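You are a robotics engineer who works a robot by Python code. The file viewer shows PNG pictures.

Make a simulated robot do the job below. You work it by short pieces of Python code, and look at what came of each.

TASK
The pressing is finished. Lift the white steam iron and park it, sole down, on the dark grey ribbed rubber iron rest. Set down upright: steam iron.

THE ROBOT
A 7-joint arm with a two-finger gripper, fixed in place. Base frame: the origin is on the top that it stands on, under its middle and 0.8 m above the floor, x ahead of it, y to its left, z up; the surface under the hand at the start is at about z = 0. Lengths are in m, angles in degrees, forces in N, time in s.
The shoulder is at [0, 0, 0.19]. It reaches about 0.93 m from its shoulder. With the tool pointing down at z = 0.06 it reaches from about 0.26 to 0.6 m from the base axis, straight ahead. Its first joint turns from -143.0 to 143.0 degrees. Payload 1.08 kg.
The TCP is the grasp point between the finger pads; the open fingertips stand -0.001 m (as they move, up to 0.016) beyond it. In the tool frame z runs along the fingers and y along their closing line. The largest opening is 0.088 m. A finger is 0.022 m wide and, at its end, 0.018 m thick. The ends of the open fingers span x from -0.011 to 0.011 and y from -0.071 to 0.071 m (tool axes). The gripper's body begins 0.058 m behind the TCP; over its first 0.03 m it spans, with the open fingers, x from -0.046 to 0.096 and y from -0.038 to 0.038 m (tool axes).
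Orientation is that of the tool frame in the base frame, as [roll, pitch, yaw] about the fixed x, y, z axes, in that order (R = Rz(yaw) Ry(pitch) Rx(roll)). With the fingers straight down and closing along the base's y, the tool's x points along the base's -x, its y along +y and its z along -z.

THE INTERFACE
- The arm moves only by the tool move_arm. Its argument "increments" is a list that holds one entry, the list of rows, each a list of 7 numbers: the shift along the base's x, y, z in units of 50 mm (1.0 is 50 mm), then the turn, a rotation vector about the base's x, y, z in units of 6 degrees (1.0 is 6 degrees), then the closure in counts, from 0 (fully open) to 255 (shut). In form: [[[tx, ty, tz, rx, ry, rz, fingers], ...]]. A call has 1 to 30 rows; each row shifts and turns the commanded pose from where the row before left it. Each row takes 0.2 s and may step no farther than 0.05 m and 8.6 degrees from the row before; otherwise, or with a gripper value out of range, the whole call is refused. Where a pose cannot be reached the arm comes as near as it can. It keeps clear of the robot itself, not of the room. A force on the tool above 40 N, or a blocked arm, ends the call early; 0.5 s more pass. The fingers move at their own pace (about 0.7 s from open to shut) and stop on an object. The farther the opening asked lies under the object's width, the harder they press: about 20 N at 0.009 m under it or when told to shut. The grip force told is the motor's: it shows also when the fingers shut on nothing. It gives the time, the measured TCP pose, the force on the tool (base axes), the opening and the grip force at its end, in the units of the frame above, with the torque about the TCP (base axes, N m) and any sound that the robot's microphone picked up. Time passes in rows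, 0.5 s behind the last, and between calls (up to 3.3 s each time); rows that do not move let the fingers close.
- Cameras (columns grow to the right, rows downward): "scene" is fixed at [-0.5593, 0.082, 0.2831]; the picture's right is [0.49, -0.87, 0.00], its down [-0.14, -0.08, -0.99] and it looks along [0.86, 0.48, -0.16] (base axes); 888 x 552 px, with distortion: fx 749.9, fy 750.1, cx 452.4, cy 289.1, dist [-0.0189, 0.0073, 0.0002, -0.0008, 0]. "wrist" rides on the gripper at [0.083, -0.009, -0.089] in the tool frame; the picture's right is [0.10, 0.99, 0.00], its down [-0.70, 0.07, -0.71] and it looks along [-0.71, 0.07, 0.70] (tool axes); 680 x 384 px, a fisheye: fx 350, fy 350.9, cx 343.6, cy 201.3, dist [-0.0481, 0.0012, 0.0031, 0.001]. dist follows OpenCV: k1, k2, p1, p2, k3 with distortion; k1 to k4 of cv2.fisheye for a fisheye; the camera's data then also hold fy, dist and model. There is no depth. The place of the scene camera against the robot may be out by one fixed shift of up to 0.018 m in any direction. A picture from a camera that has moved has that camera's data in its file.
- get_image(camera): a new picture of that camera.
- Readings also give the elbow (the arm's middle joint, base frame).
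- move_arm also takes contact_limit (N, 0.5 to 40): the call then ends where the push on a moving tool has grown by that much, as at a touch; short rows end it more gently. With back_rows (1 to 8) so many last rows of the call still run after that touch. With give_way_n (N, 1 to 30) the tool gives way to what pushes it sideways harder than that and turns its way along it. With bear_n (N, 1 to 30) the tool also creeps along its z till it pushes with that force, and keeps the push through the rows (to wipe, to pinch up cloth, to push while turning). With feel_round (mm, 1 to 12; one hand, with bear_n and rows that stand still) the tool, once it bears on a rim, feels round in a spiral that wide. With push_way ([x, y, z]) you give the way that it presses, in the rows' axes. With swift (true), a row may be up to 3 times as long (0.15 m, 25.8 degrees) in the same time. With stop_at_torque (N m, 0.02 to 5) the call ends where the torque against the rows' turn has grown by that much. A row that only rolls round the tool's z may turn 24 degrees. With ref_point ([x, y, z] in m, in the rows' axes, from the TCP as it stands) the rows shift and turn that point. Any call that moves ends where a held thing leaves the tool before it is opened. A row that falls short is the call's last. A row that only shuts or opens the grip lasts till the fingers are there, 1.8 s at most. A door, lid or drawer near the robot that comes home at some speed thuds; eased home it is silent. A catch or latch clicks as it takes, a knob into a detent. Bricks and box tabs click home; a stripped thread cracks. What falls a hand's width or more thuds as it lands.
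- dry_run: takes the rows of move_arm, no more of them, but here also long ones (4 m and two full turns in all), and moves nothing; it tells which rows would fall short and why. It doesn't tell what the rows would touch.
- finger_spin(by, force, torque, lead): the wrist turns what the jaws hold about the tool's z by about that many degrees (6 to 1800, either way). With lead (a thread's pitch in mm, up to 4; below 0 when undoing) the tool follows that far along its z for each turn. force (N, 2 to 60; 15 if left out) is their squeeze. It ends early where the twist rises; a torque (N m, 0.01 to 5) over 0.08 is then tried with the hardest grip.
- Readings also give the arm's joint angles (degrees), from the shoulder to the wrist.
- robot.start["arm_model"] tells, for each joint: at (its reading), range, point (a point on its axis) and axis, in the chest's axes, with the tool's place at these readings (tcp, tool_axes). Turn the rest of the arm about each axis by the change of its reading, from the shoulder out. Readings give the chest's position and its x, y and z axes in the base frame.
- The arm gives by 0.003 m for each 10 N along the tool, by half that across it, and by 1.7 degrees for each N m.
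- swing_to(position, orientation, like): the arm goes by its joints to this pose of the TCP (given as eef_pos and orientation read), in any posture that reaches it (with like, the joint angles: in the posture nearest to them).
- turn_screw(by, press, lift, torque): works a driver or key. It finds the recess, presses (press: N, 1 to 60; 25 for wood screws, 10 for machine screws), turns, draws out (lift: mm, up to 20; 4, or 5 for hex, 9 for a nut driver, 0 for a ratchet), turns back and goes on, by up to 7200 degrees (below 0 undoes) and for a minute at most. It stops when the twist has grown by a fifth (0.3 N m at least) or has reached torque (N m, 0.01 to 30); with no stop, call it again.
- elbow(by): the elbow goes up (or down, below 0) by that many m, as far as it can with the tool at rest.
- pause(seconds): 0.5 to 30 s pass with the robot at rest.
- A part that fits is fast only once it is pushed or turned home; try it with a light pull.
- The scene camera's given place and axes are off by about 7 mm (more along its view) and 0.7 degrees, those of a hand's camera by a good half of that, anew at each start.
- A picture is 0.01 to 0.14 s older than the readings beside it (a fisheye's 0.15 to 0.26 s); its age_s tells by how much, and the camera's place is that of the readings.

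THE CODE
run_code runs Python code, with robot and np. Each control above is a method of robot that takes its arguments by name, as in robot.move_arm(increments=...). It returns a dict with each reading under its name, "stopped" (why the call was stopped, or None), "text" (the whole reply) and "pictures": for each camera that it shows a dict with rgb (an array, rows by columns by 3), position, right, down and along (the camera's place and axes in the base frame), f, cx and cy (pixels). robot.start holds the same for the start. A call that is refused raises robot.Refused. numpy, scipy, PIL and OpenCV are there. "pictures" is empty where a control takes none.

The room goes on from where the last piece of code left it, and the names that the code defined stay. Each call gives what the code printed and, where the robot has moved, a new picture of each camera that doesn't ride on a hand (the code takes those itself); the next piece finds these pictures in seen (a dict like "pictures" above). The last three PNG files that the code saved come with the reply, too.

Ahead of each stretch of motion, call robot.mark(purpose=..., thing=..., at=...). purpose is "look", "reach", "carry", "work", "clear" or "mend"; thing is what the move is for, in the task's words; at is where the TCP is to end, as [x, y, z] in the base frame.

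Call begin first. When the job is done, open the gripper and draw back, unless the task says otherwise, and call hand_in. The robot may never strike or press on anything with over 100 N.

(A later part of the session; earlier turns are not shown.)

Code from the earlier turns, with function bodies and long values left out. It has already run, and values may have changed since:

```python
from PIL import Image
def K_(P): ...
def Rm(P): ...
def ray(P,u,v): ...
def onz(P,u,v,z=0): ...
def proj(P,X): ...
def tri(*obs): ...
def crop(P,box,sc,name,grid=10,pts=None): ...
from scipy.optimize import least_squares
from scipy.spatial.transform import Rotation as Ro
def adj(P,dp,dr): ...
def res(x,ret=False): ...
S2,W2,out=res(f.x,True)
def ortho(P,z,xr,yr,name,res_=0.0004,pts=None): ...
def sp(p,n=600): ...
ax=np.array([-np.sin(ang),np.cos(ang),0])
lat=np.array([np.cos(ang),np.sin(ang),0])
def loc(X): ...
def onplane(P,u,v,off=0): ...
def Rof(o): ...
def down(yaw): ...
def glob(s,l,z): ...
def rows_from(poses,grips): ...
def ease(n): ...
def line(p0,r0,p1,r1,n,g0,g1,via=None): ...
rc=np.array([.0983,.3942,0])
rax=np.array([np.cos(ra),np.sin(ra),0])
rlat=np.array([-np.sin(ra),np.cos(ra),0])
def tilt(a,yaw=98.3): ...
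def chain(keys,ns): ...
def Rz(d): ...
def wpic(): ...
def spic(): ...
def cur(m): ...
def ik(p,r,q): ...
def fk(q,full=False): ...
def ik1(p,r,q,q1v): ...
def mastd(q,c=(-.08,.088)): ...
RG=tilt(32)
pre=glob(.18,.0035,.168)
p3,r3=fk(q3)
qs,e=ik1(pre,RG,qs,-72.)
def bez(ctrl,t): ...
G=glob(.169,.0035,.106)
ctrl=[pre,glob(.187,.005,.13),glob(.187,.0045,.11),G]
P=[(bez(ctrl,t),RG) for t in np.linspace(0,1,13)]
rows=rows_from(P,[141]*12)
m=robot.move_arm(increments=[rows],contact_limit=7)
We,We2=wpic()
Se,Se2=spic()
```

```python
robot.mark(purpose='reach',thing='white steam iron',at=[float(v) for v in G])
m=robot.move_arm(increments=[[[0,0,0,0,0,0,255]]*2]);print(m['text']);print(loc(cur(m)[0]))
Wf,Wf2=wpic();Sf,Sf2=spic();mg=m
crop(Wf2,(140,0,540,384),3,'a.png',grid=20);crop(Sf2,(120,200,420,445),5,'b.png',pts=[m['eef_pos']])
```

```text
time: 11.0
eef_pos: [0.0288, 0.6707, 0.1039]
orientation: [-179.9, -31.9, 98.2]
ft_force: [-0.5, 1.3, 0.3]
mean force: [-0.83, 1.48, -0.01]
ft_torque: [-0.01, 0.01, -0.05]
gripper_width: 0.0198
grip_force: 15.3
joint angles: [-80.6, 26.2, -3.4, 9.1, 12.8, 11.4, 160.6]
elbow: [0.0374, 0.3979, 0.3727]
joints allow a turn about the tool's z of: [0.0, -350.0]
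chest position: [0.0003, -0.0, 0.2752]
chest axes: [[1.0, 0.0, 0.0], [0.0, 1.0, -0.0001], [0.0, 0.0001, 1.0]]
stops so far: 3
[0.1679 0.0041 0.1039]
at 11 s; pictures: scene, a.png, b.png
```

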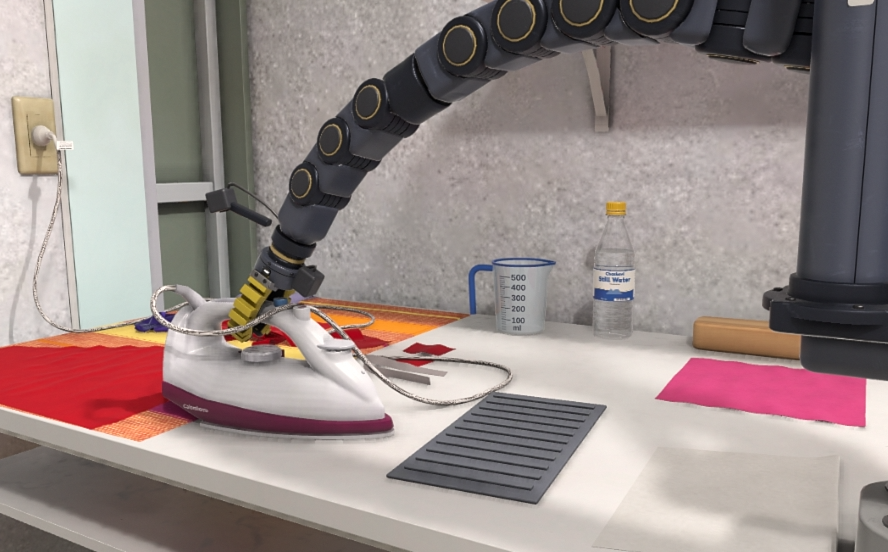

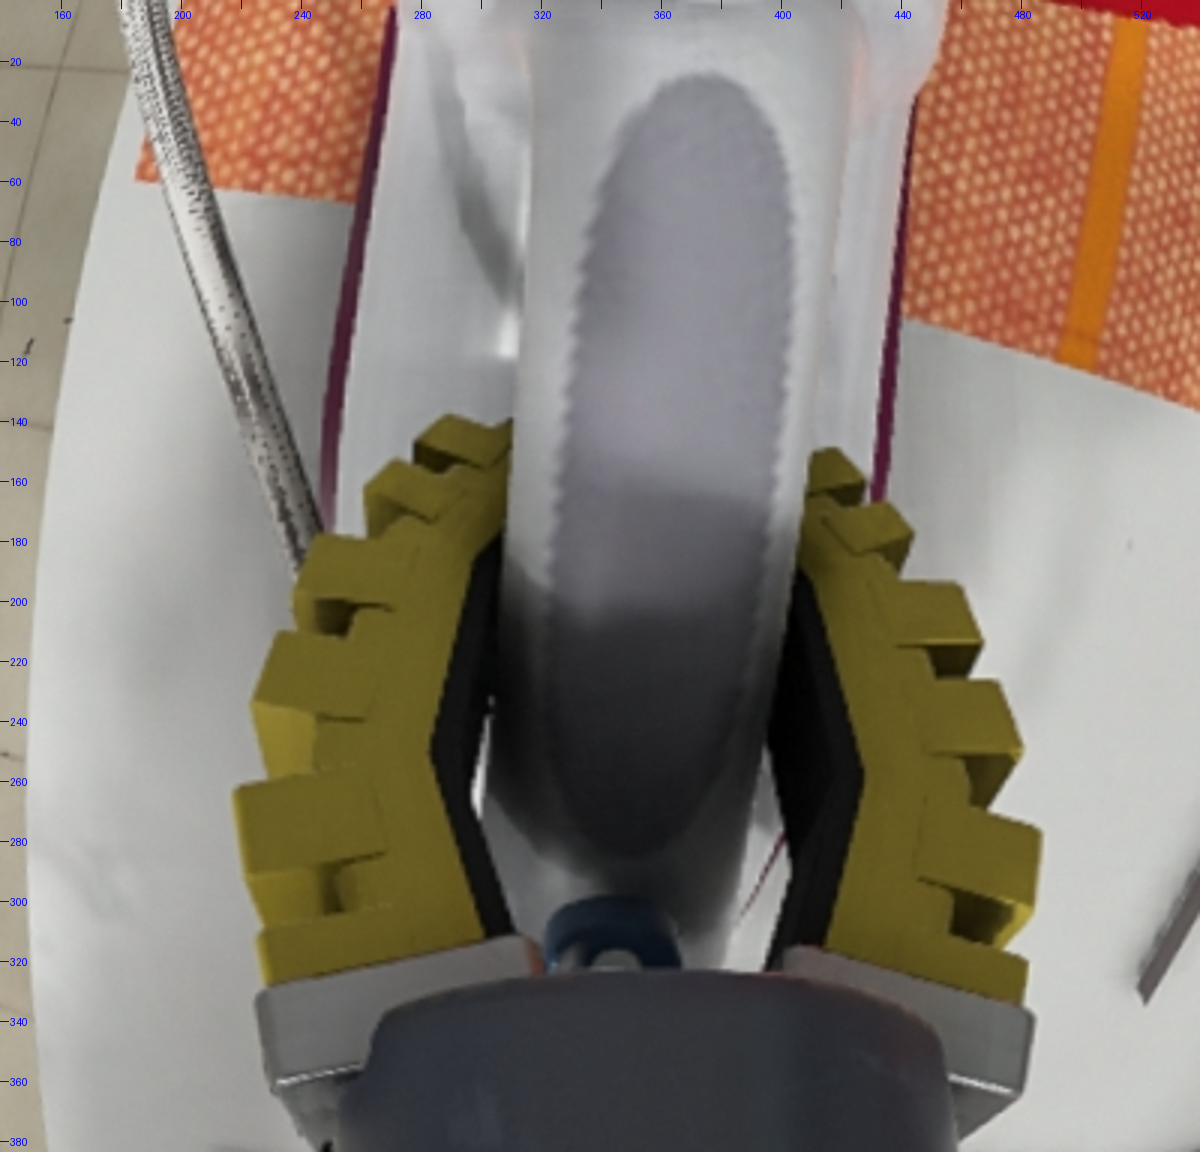

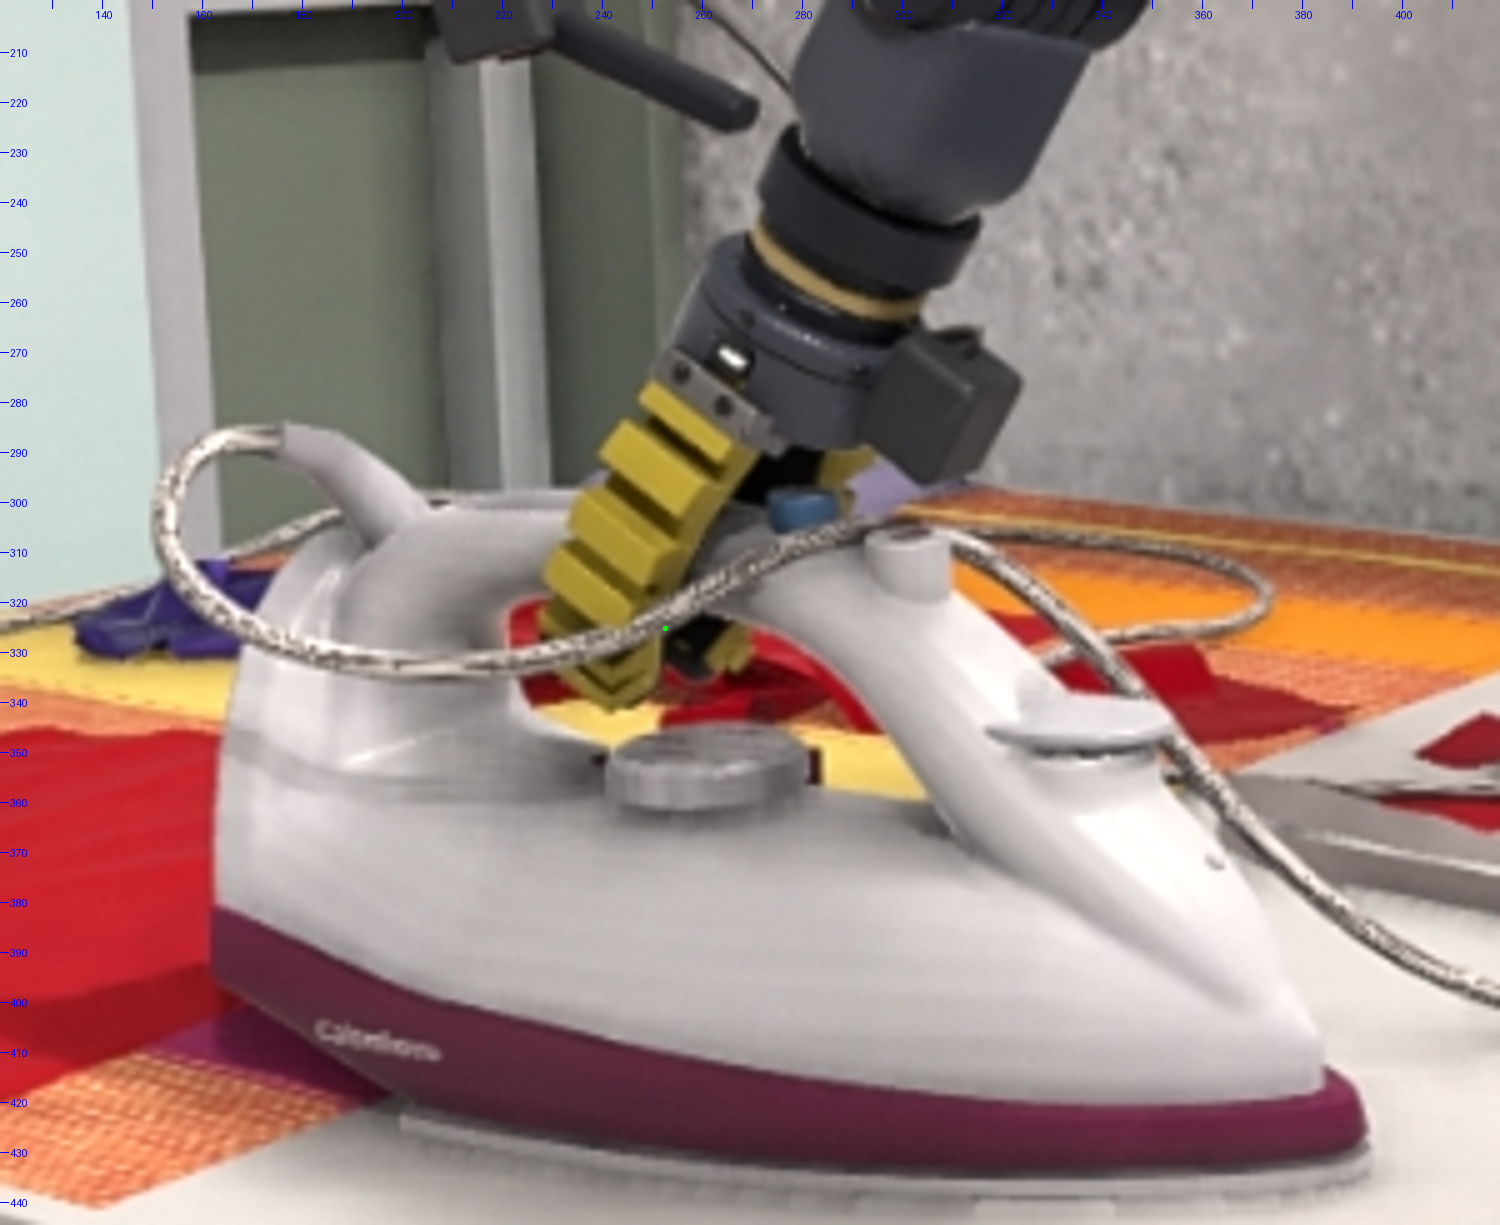

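```python
L=G+np.array([.012,-.008,.055]);RL=Rz(2)*RG
rows=line(G,RG,L,RL,9,255,255,via=G+[.002,0,.035])
print(robot.dry_run(increments=[rows])['text'])
q=np.array(m['joint angles'])
for p,rr in chain([(G,RG),(L,RL)],[5]):q,_=ik(p,rr,q)
print(q)
robot.mark(purpose='carry',thing='white steam iron',at=[float(v) for v in L])
m=robot.move_arm(increments=[rows]);print(m['text']);print(loc(cur(m)[0]))
Wg,Wg2=wpic();Sg,Sg2=spic()
crop(Wg2,(0,0,680,384),2,'a.png',grid=20);crop(Sg2,(120,150,460,445),4,'b.png',pts=[m['eef_pos']])
```

```text
every row is in reach
[-79.1044  23.4906  -3.2029  10.024   15.6755  13.0371 155.9072]
time: 13.4
eef_pos: [0.0403, 0.6628, 0.1599]
orientation: [-179.8, -31.9, 100.1]
ft_force: [0.0, -0.7, -10.3]
ft_torque: [0.03, -0.02, -0.01]
gripper_width: 0.0196
grip_force: 15.4
joint angles: [-79.0, 23.5, -3.2, 10.1, 16.0, 13.0, 155.7]
elbow: [0.0463, 0.3848, 0.4193]
joints allow a turn about the tool's z of: [0.0, -340.0]
chest position: [0.0003, -0.0, 0.2752]
chest axes: [[1.0, 0.0, 0.0], [0.0, 1.0, -0.0002], [0.0, 0.0002, 1.0]]
stops so far: 3
[0.1584 0.0143 0.1599]
at 13 s; pictures: scene, a.png, b.png
```

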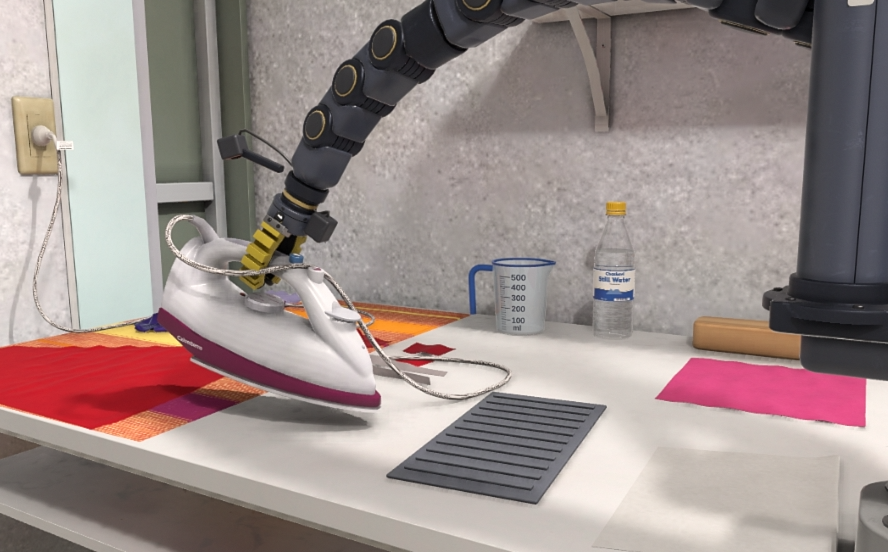

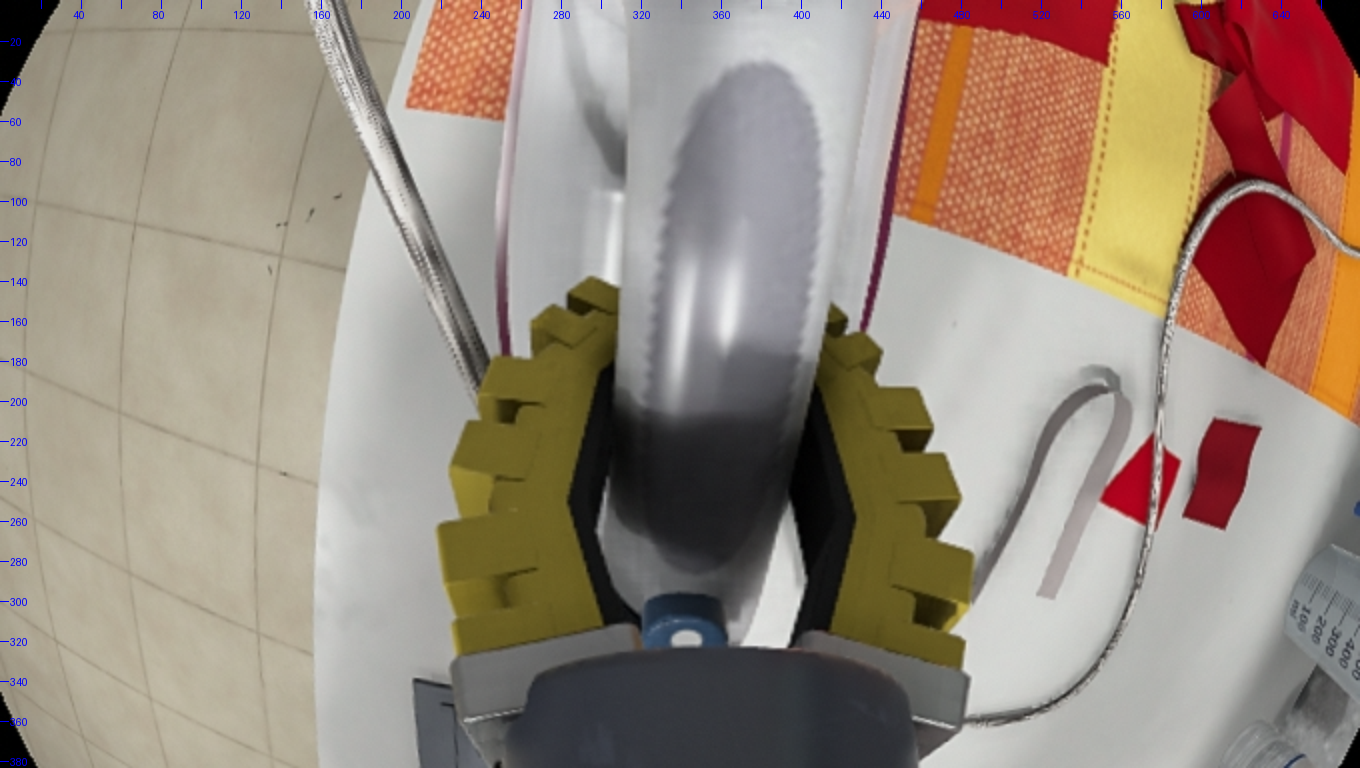

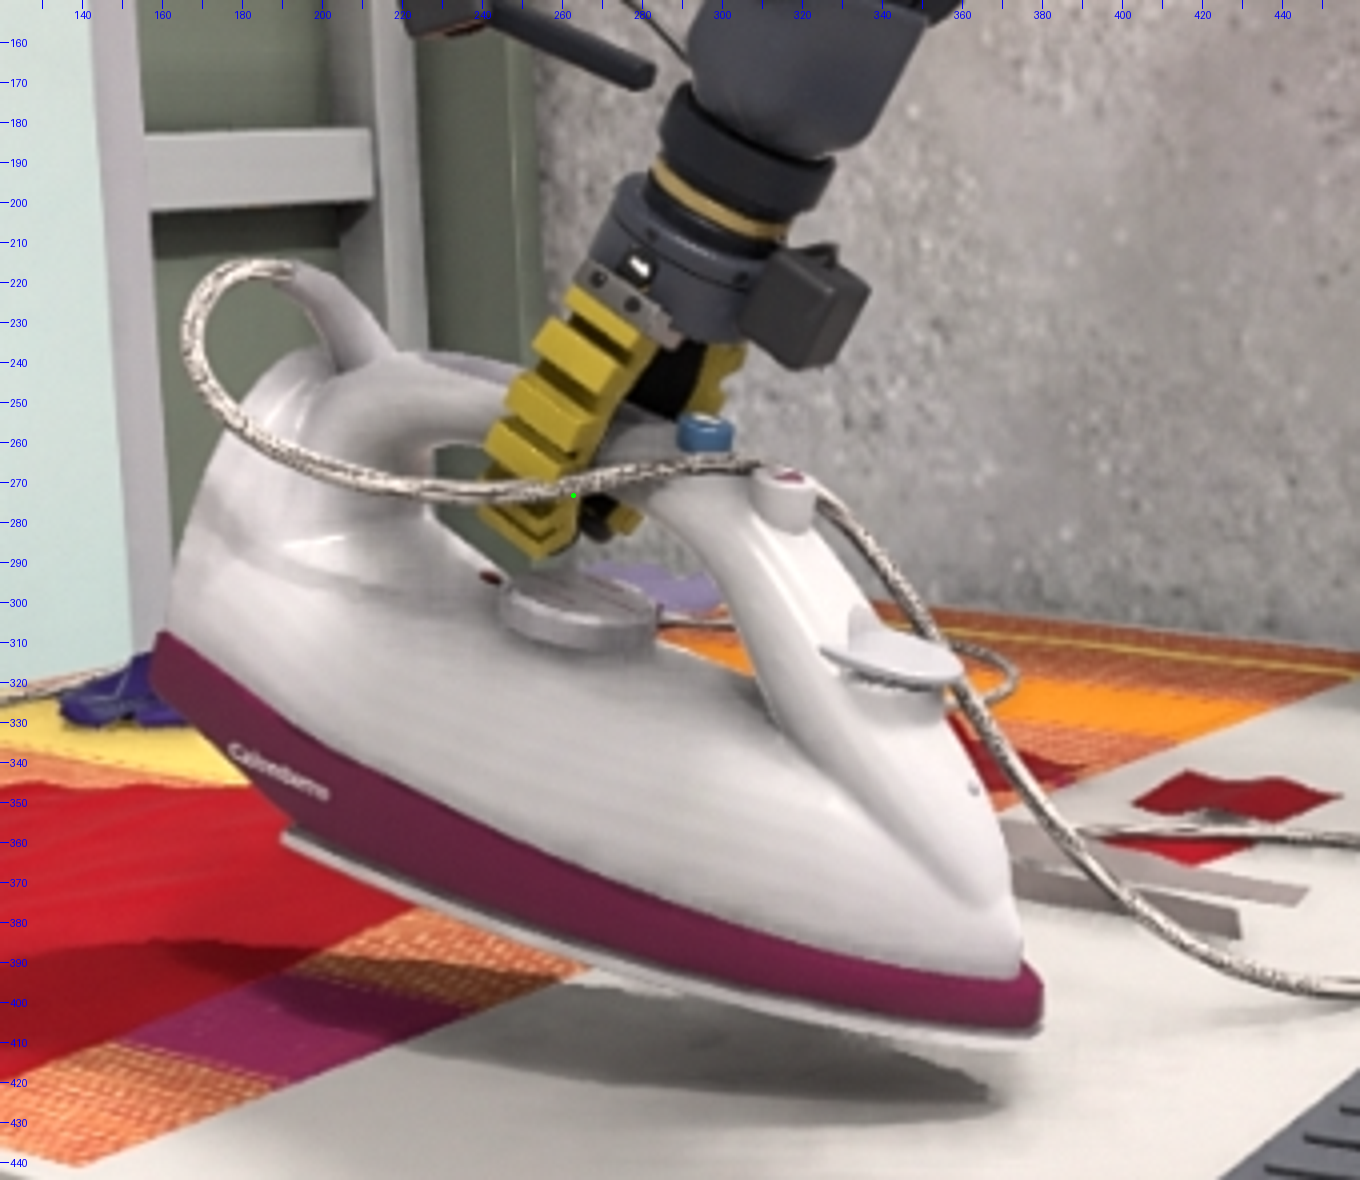

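```python
pL,rL=cur(m);qL=np.array(m['joint angles'])
# iron model points (world at start)
MP=dict(blue=glob(.1304,.0022,.1355),wb=glob(.1047,.0021,.128),cap=out['cap'],noz=out['noz'],grom=out['grom'],lamp=glob(.1941,.0126,.0703),sr=glob(.2103,-.0424,0),tip=glob(0,0,.0072))
MP['blue']=out['blue'];MP['wb']=out['wb']
def c4(u,v):return (120+u/4-.5,150+v/4-.5)
obs=dict(blue=c4(706,422),wb=c4(786,476),cap=c4(905,658),noz=c4(973,789),grom=c4(288,272),lamp=c4(490,577),sr=c4(281,842),tip=c4(1044,1023))
def pose_fit(obs,P,p,yaw0):
    def T(x,X): return (Rz(x[3])*Ro.from_rotvec(lat*np.radians(x[4]))*Ro.from_rotvec(ax*np.radians(x[5]))).apply(X-G0)+p+x[:3]
    def e(x): return np.r_[np.concatenate([proj(P,T(x,MP[k]))[0]-obs[k] for k in obs]),x[:3]/.003,(x[3]-yaw0)/1.5,x[5]/2]
    f=least_squares(e,[0,0,0,yaw0,10,0],x_scale=[.001]*3+[1]*3);return f.x,f.fun,(lambda X:T(f.x,X))
G0=glob(.168,.0035,.105)
x,fun,T=pose_fit(obs,Sg2,pL,2);print(x,fun.round(1));print('tip',T(glob(0,.002,0)))
def dik(q,p,r):
    for _ in range(3):
        a,b=fk(q);J=np.zeros((6,7))
        for i in range(7):
            d=q.copy();d[i]+=1e-3;a2,b2=fk(d);J[:,i]=np.r_[a2-a,(b2*b.inv()).as_rotvec()]/1e-3
        q=q+np.linalg.pinv(J)@np.r_[p-a,(r*b.inv()).as_rotvec()]
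    return q
H=rc-rax*.03+[0,0,.178]
def carry(bx,lead,n=26):
    P=[]
    for t in ease(n):
        p=bez([L,(L+H)/2+[bx,0,.02],H],t);u=t+lead*t*(1-t);P.append((p,Rz(2+85.9*u)*RG))
    return P
for bx,lead in ((0,0),(0,.4),(0,-.4),(.04,0),(.08,0),(.06,-.3),(.12,0)):
    q=qL.copy();Q=[]
    for p,r in carry(bx,lead):q=dik(q,p,r);Q.append(q)
    Q=np.array(Q);print(bx,lead,Q[::3,0].round(1),Q[-1].round(1))
```

```text
[-0.0005  0.0007  0.0014  2.5859 14.8857 -1.4325] [ 0.7  0.3  0.3  0.5 -1.5 -1.3  1.  -0.8 -0.1  1.1 -0.1 -0.4 -0.2 -0.7
  0.1  1.5 -0.2  0.2  0.5  0.4 -0.7]
tip [0.0665 0.5307 0.0166]
0 0 [-79.  -78.2 -77.8 -78.9 -78.6 -76.7 -74.6 -73.  -72.1] [-71.9  14.8   8.3  21.7  15.5  22.3  47.3]
0 0.4 [-79.  -77.9 -76.8 -76.6 -75.4 -73.5 -71.7 -70.1 -69.2] [-69.   14.9   5.2  21.9  20.6  22.4  45.3]
0 -0.4 [-79.  -78.5 -78.7 -81.  -81.5 -79.7 -77.4 -76.  -75.4] [-75.3  14.7  11.9  21.5   9.6  22.3  49.7]
0.04 0 [-79.  -78.  -77.2 -77.5 -76.6 -74.6 -72.9 -71.8 -71.4] [-71.4  14.8   7.7  21.8  16.4  22.3  47. ]
0.08 0 [-79.  -77.9 -76.5 -76.1 -74.6 -72.6 -71.1 -70.6 -70.7] [-70.8  14.8   7.1  21.8  17.4  22.4  46.6]
0.06 -0.3 [-79.  -78.2 -77.6 -78.4 -77.7 -75.8 -74.1 -73.4 -73.4] [-73.4  14.8   9.9  21.6  12.9  22.3  48.4]
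0.12 0 [-79.  -77.7 -75.9 -74.7 -72.7 -70.6 -69.4 -69.4 -70. ] [-70.2  14.8   6.5  21.8  18.5  22.4  46.1]
at 13 s; pictures: none, as the robot has not moved
```

```python
H=rc-rax*.022+[0,0,.176]
P=[]
for t in ease(24):
    p=bez([L,L+(H-L)*.25+[.012,0,.04],L+(H-L)*.72+[.012,0,.015],H],t);u=t+.25*t*(1-t);P.append((p,Rz(2+85.6*u)*RG))
q=qL.copy();Q=[]
for p,r in P:q=dik(q,p,r);Q.append(q)
print(np.array(Q)[:,0].round(1))
RH=P[-1][1]
rows=rows_from(P,[255]*24)
t=robot.dry_run(increments=[rows])['text'];print(t)
if t.startswith('every'):
    robot.mark(purpose='carry',thing='white steam iron',at=[float(v) for v in H])
    m=robot.move_arm(increments=[rows]);print(m['text'])
    Wh,Wh2=wpic();Sh,Sh2=spic()
    crop(Wh2,(0,0,680,384),2,'a.png',grid=20);crop(Sh2,(320,170,680,520),4,'b.png',pts=[m['eef_pos']])
```

```text
[-79.  -78.9 -78.4 -77.8 -77.1 -76.6 -76.2 -76.  -75.7 -75.5 -75.  -74.5
 -73.8 -73.1 -72.3 -71.6 -70.9 -70.3 -69.8 -69.3 -69.  -68.8 -68.6 -68.5
 -68.5]
every row is in reach
time: 18.6
eef_pos: [0.0763, 0.3915, 0.1747]
orientation: [-180.0, -32.1, -174.1]
ft_force: [0.1, 0.6, -10.1]
ft_torque: [-0.01, -0.01, -0.05]
gripper_width: 0.0196
grip_force: 14.6
joint angles: [-68.5, 15.2, 5.5, 21.6, 20.0, 22.6, 45.0]
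elbow: [0.1535, 0.2835, 0.4978]
joints allow a turn about the tool's z of: [130.0, -60.0]
chest position: [0.0003, -0.0, 0.2752]
chest axes: [[1.0, 0.0, 0.0], [0.0, 1.0, -0.0001], [0.0, 0.0001, 1.0]]
stops so far: 3
at 19 s; pictures: scene, a.png, b.png
```

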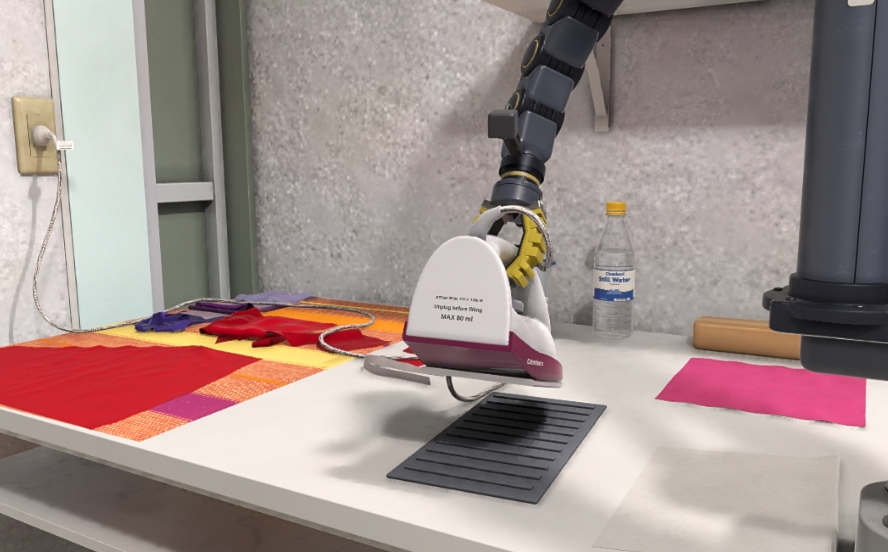

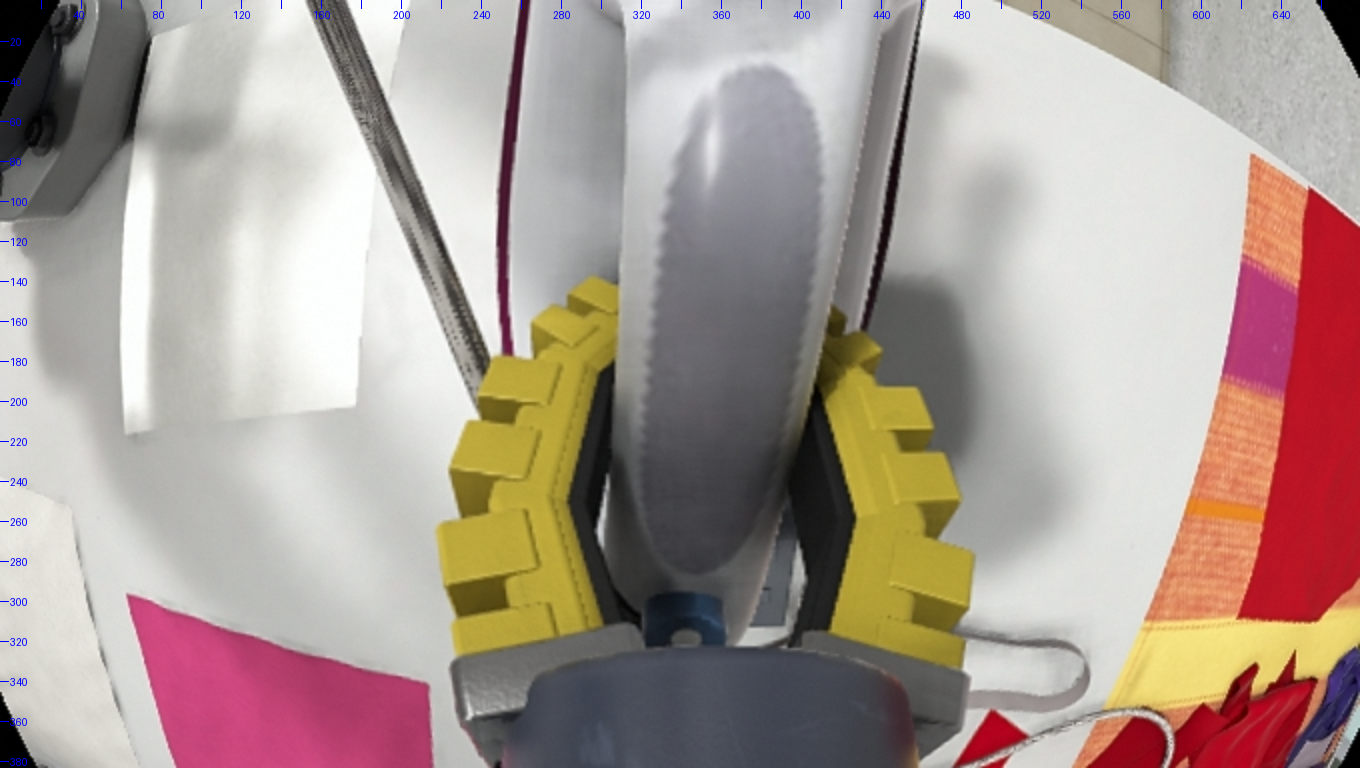

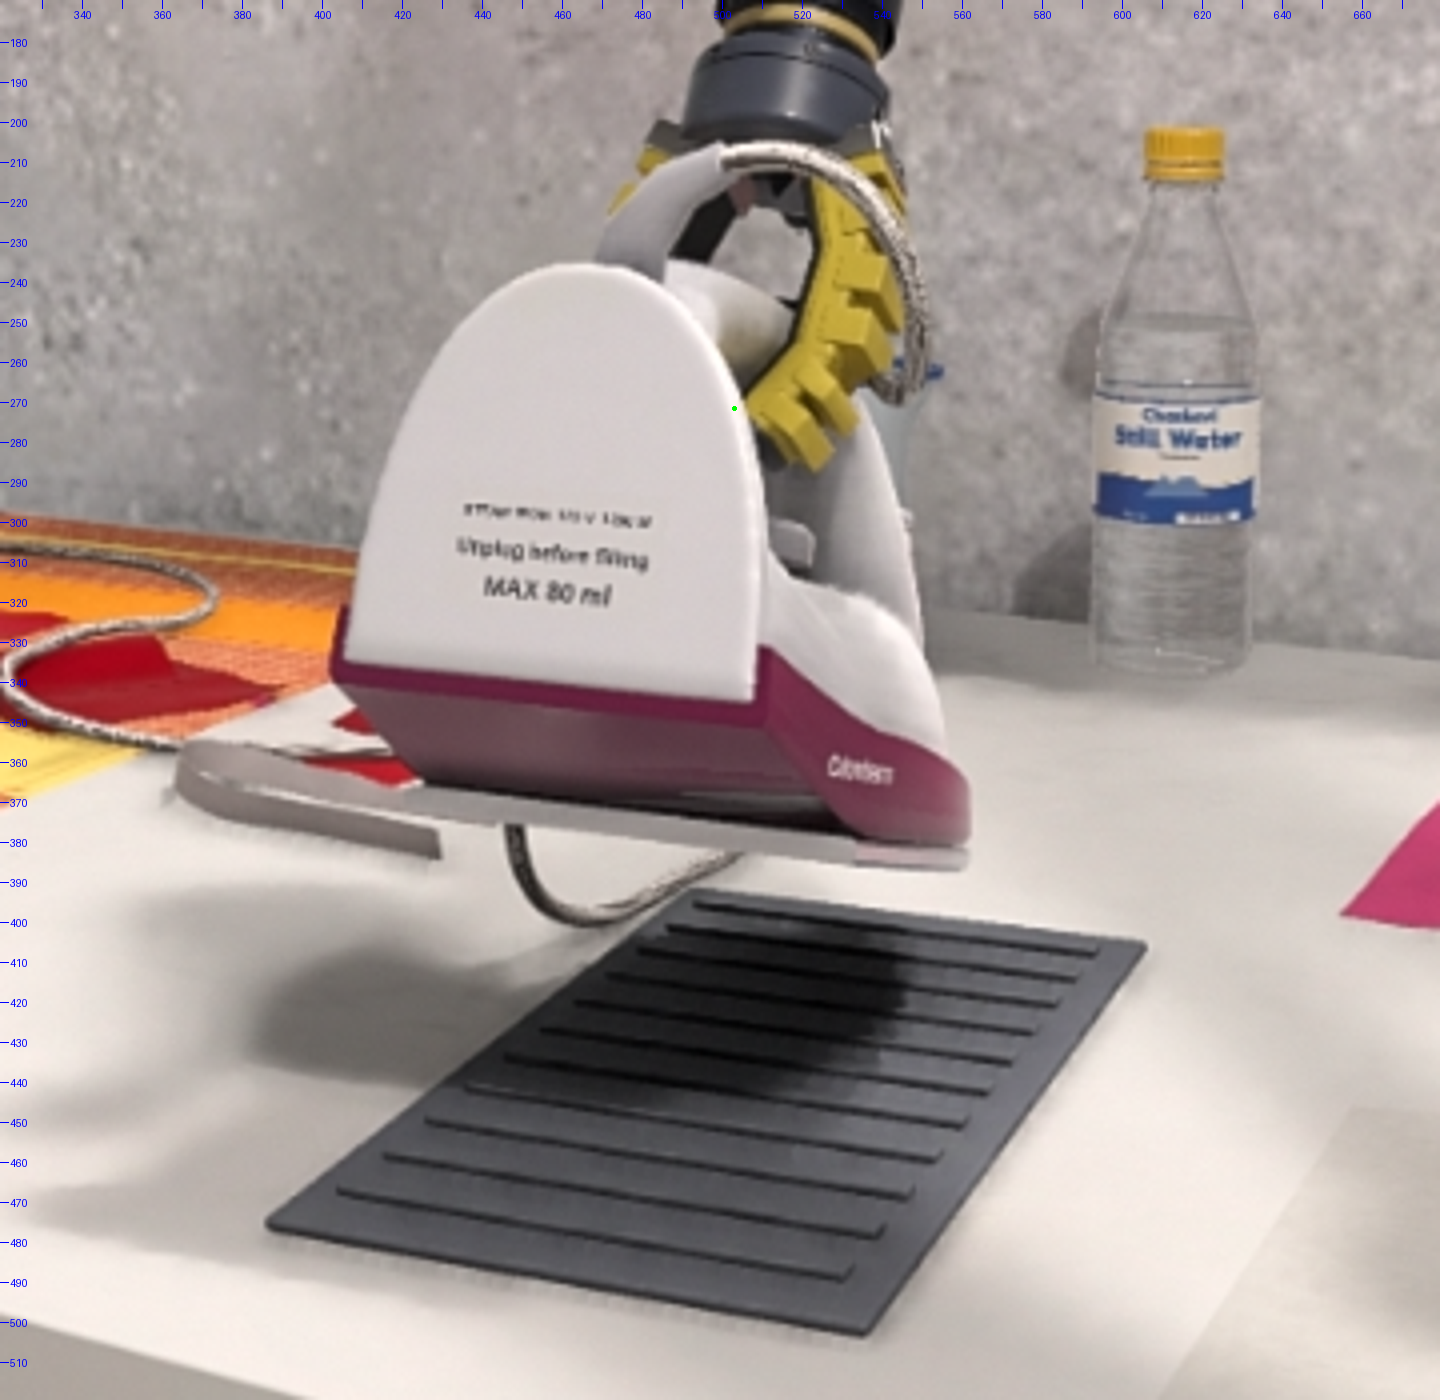

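```python
def rloc(X):return np.array([(X-rc)@rax,(X-rc)@rlat,X[2]])
def onr(P,u,v,a):
    d=ray(P,u,v);o=P['position'];return rloc(o+d*((rc+rax*a-o)@rax)/(d@rax))
pH,rH=cur(m);qH=np.array(m['joint angles']);print(rloc(pH))
print(onr(Sh2,423.5,372,-.09),onr(Sh2,533.3,385.3,-.09),'heel',onr(Sh2,406,334,-.12),onr(Sh2,507.5,344.5,-.12),onr(Sh2,466,235,-.098))
print('cord',rloc(onz(Sh2,466,398.5,.004)),rloc(onz(Sh2,504,383,.004)))
th0=np.radians(15)
def off(th):return -(.168*np.cos(th)-.105*np.sin(th)),.168*np.sin(th)+.105*np.cos(th)
tipa=-.022-off(th0)[0];print('tip at',tipa,'touch z',off(th0)[1]+.007)
path=[H]+[rc+rax*(tipa+off(th)[0])+[0,0,off(th)[1]+.007] for th in np.linspace(th0,0,9)]
q=qH.copy()
for p in path:q=dik(q,p,RH)
print(q,[rloc(p) for p in path])
```

```text
[-0.0222 -0.0003  0.1747]
[-0.09    0.0517  0.0891] [-0.09   -0.0524  0.0884] heel [-0.12    0.0533  0.1307] [-0.12   -0.0394  0.1298] [-0.098   0.0059  0.2159]
cord [0.0968 0.0878 0.004 ] [0.1726 0.0678 0.004 ]
tip at 0.11309953908079881 touch z 0.15190381133757566
[-73.104   17.2301   7.0143  23.2309  22.1066  18.2474  41.4038] [array([-0.022,  0.   ,  0.176]), array([-0.022 ,  0.    ,  0.1519]), array([-0.0267,  0.    ,  0.1474]), array([-0.0312, -0.    ,  0.1428]), array([-0.0356, -0.    ,  0.138 ]), array([-0.0398, -0.    ,  0.133 ]), array([-0.0438,  0.    ,  0.128 ]), array([-0.0477,  0.    ,  0.1228]), array([-0.0514, -0.    ,  0.1174]), array([-0.0549, -0.    ,  0.112 ])]
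at 19 s; pictures: none, as the robot has not moved
```

```python
pp=[H+(path[1]-H)*t for t in np.linspace(0,1,6)]+path[2:]+[path[-1]+[-.0005,0,-.0015]]
rows=rows_from([(p,RH) for p in pp],[255]*30)
t=robot.dry_run(increments=[rows])['text'];print(t)
if t.startswith('every'):
    robot.mark(purpose='carry',thing='white steam iron',at=[float(v) for v in pp[-1]])
    m=robot.move_arm(increments=[rows],contact_limit=11);print(m['text']);print(rloc(cur(m)[0]))
    Wi,Wi2=wpic();Si,Si2=spic()
    crop(Wi2,(0,0,680,384),2,'a.png',grid=20);crop(Si2,(340,220,660,520),4,'b.png',pts=[m['eef_pos']])
```

```text
every row is in reach
time: 22.2
eef_pos: [0.0445, 0.3886, 0.1098]
orientation: [179.9, -32.0, -174.2]
ft_force: [-1.0, -0.6, -7.9]
ft_torque: [-0.04, -0.05, 0.01]
gripper_width: 0.0169
grip_force: 14.1
joint angles: [-72.9, 17.3, 6.8, 23.2, 22.5, 18.2, 41.1]
elbow: [0.1401, 0.3064, 0.4518]
joints allow a turn about the tool's z of: [140.0, -20.0]
chest position: [0.0003, -0.0, 0.2752]
chest axes: [[1.0, 0.0, 0.0], [0.0, 1.0, -0.0001], [0.0, 0.0001, 1.0]]
stops so far: 3
[-0.0541  0.0002  0.1098]
at 22 s; pictures: scene, a.png, b.png
```

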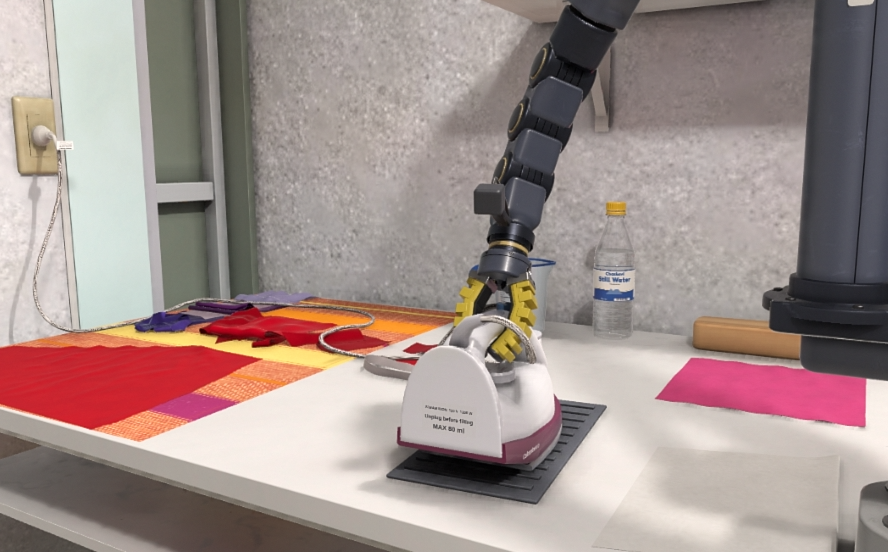

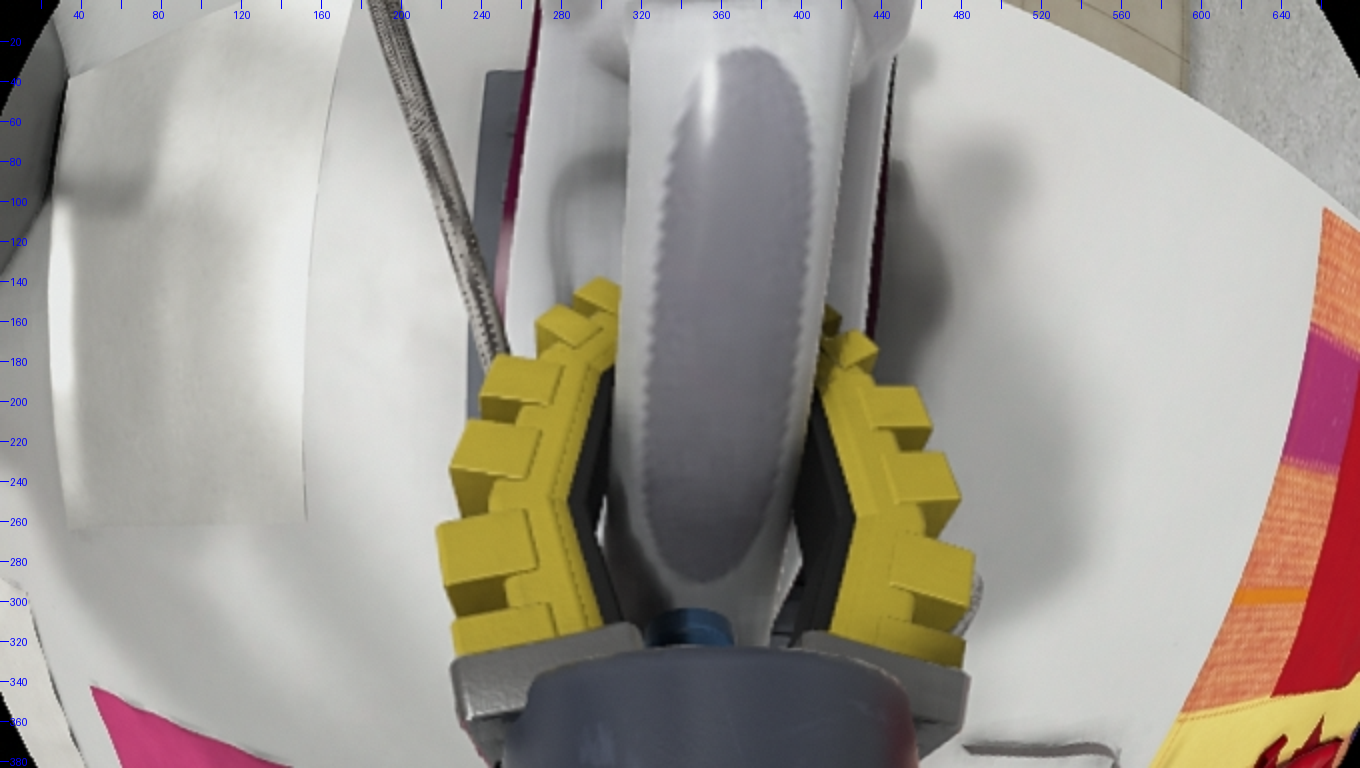

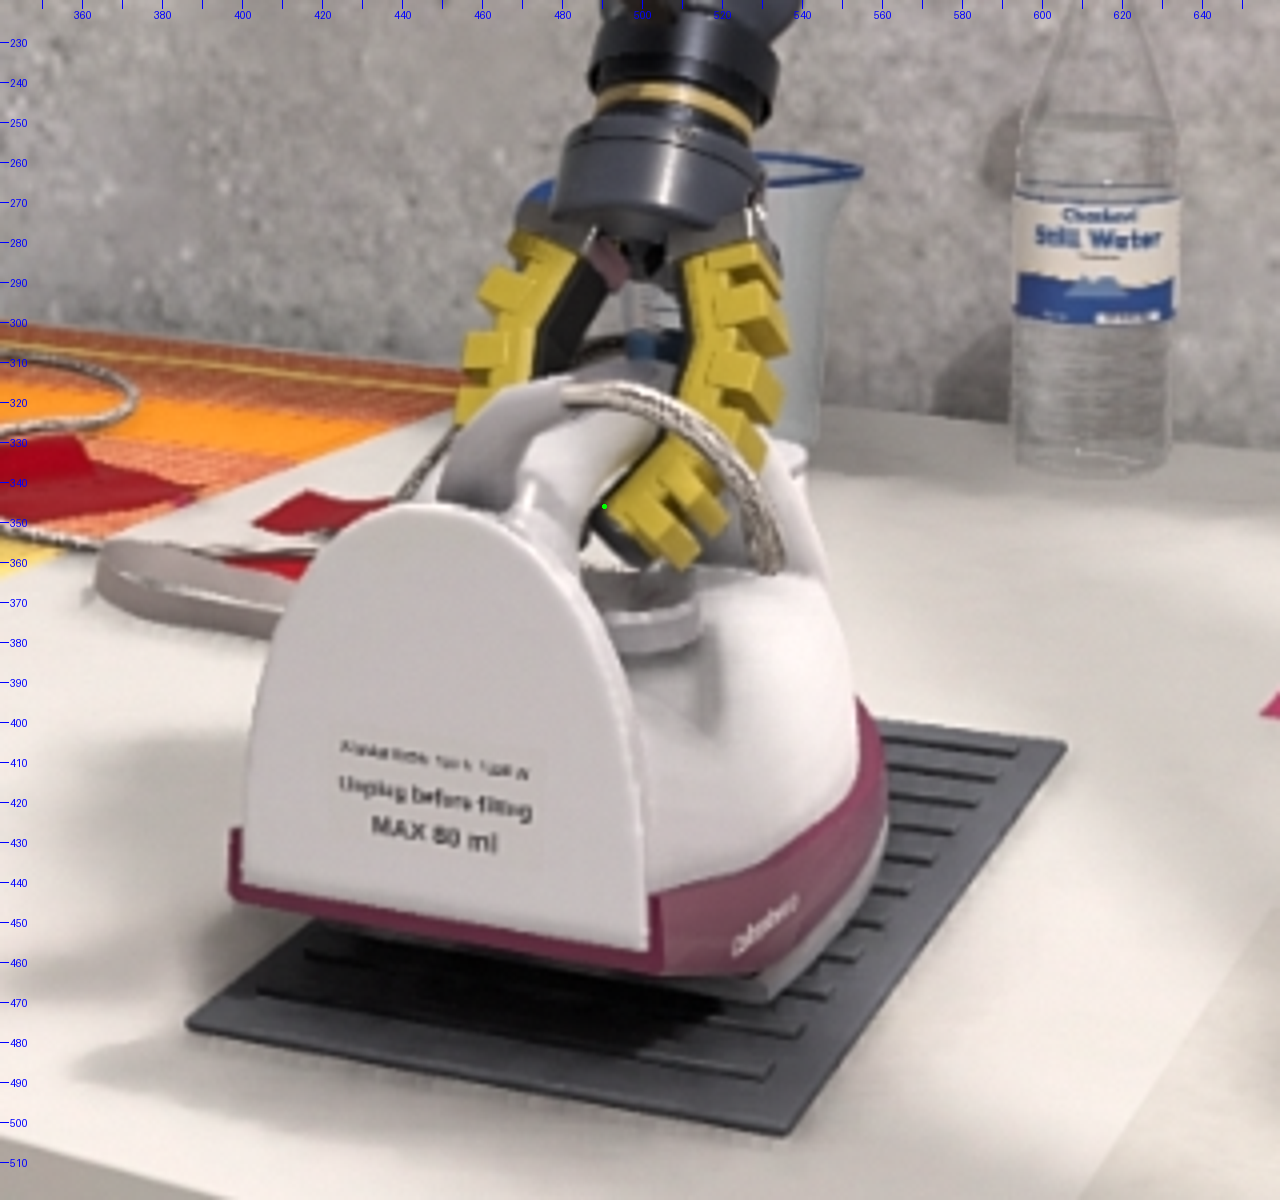

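```python
for a in (-.085,-.092,-.097,-.105):print(onr(Si2,531.5,470.3,a))
for a in (-.135,-.14,-.145):print('heel',onr(Si2,399.8,440,a),onr(Si2,501.3,456.5,a),onr(Si2,447,345.5,a))
im=np.hstack([We['rgb'][:,220:500],Wf['rgb'][:,220:500],Wh['rgb'][:,220:500],Wi['rgb'][:,220:500]])
Image.fromarray(im).resize((int(im.shape[1]*1.6),int(im.shape[0]*1.6)),Image.BICUBIC).save('a.png')
```

```text
[-0.085  -0.05    0.0092]
[-0.092  -0.0522  0.0123]
[-0.097  -0.0538  0.0145]
[-0.105  -0.0563  0.0181]
heel [-0.135   0.0536  0.0399] [-0.135  -0.0398  0.0392] [-0.135   0.0079  0.1281]
heel [-0.14    0.0509  0.042 ] [-0.14   -0.0416  0.0414] [-0.14    0.0057  0.1295]
heel [-0.145   0.0483  0.0442] [-0.145  -0.0434  0.0435] [-0.145   0.0034  0.1308]
at 22 s; pictures: a.png
```

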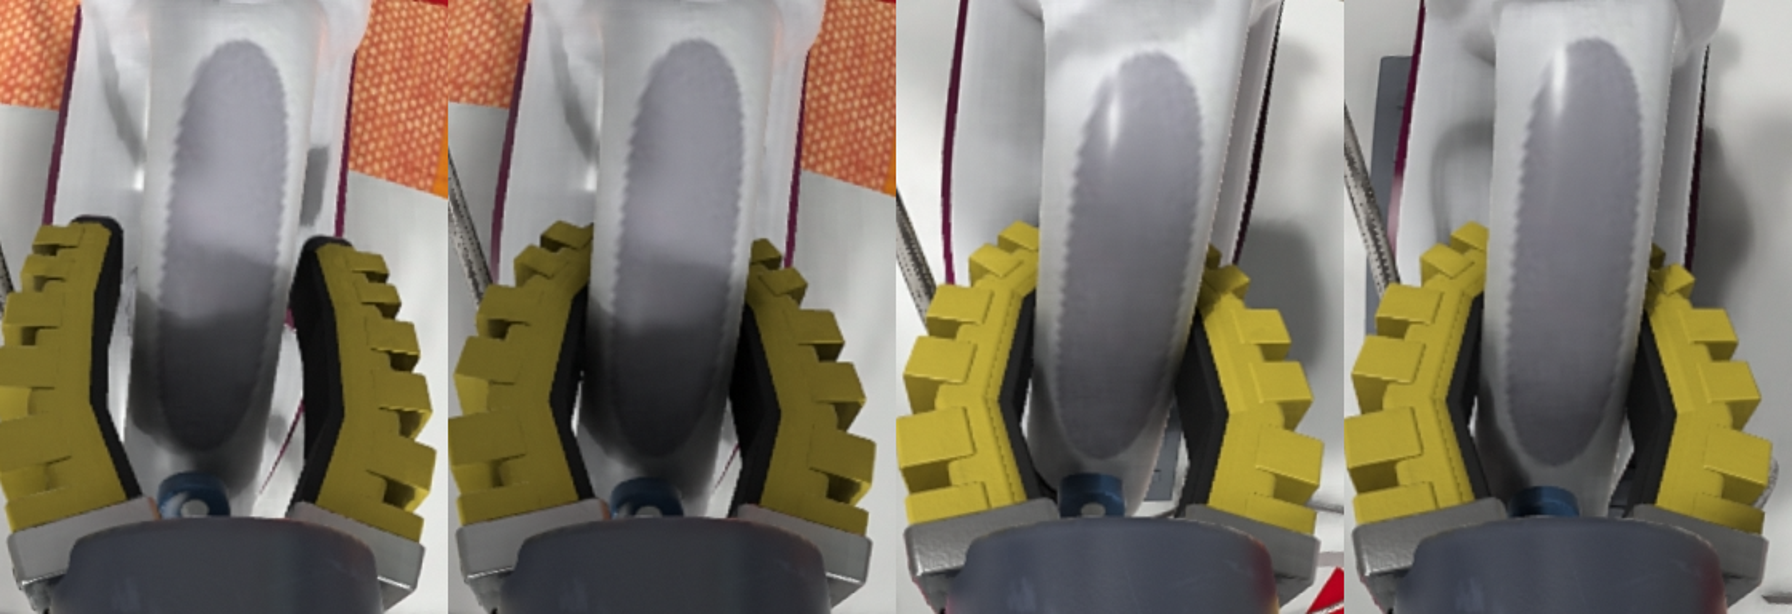

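```python
pE=pp[-1]+[-.0018,0,-.0042]
rows=rows_from([(pp[-1]+(pE-pp[-1])*t,RH) for t in np.linspace(0,1,5)],[255]*4)
robot.mark(purpose='carry',thing='white steam iron',at=[float(v) for v in pE])
m=robot.move_arm(increments=[rows],contact_limit=6);print(m['text']);print(rloc(cur(m)[0]))
Wj,Wj2=wpic();Sj,Sj2=spic()
crop(Wj2,(0,0,680,384),2,'a.png',grid=20);crop(Sj2,(340,220,660,520),4,'b.png',pts=[m['eef_pos']])
```

```text
time: 23.8
eef_pos: [0.0422, 0.3889, 0.1075]
orientation: [-179.9, -32.1, -174.0]
ft_force: [2.0, 0.1, -7.9]
ft_torque: [-0.01, 0.04, -0.01]
gripper_width: 0.014
grip_force: 13.3
joint angles: [-73.2, 17.5, 6.9, 23.2, 22.7, 18.1, 40.9]
elbow: [0.1403, 0.3115, 0.4488]
joints allow a turn about the tool's z of: [140.0, -20.0]
chest position: [0.0003, -0.0, 0.2752]
chest axes: [[1.0, 0.0, 0.0], [0.0, 1.0, -0.0001], [0.0, 0.0001, 1.0]]
stops so far: 3
stopped in row 4: the force on the tool changed by as much as was asked; the commanded pose now lies on the row's line, as far along as the tool got
[-0.0563  0.0008  0.1075]
at 24 s; pictures: scene, a.png, b.png
```

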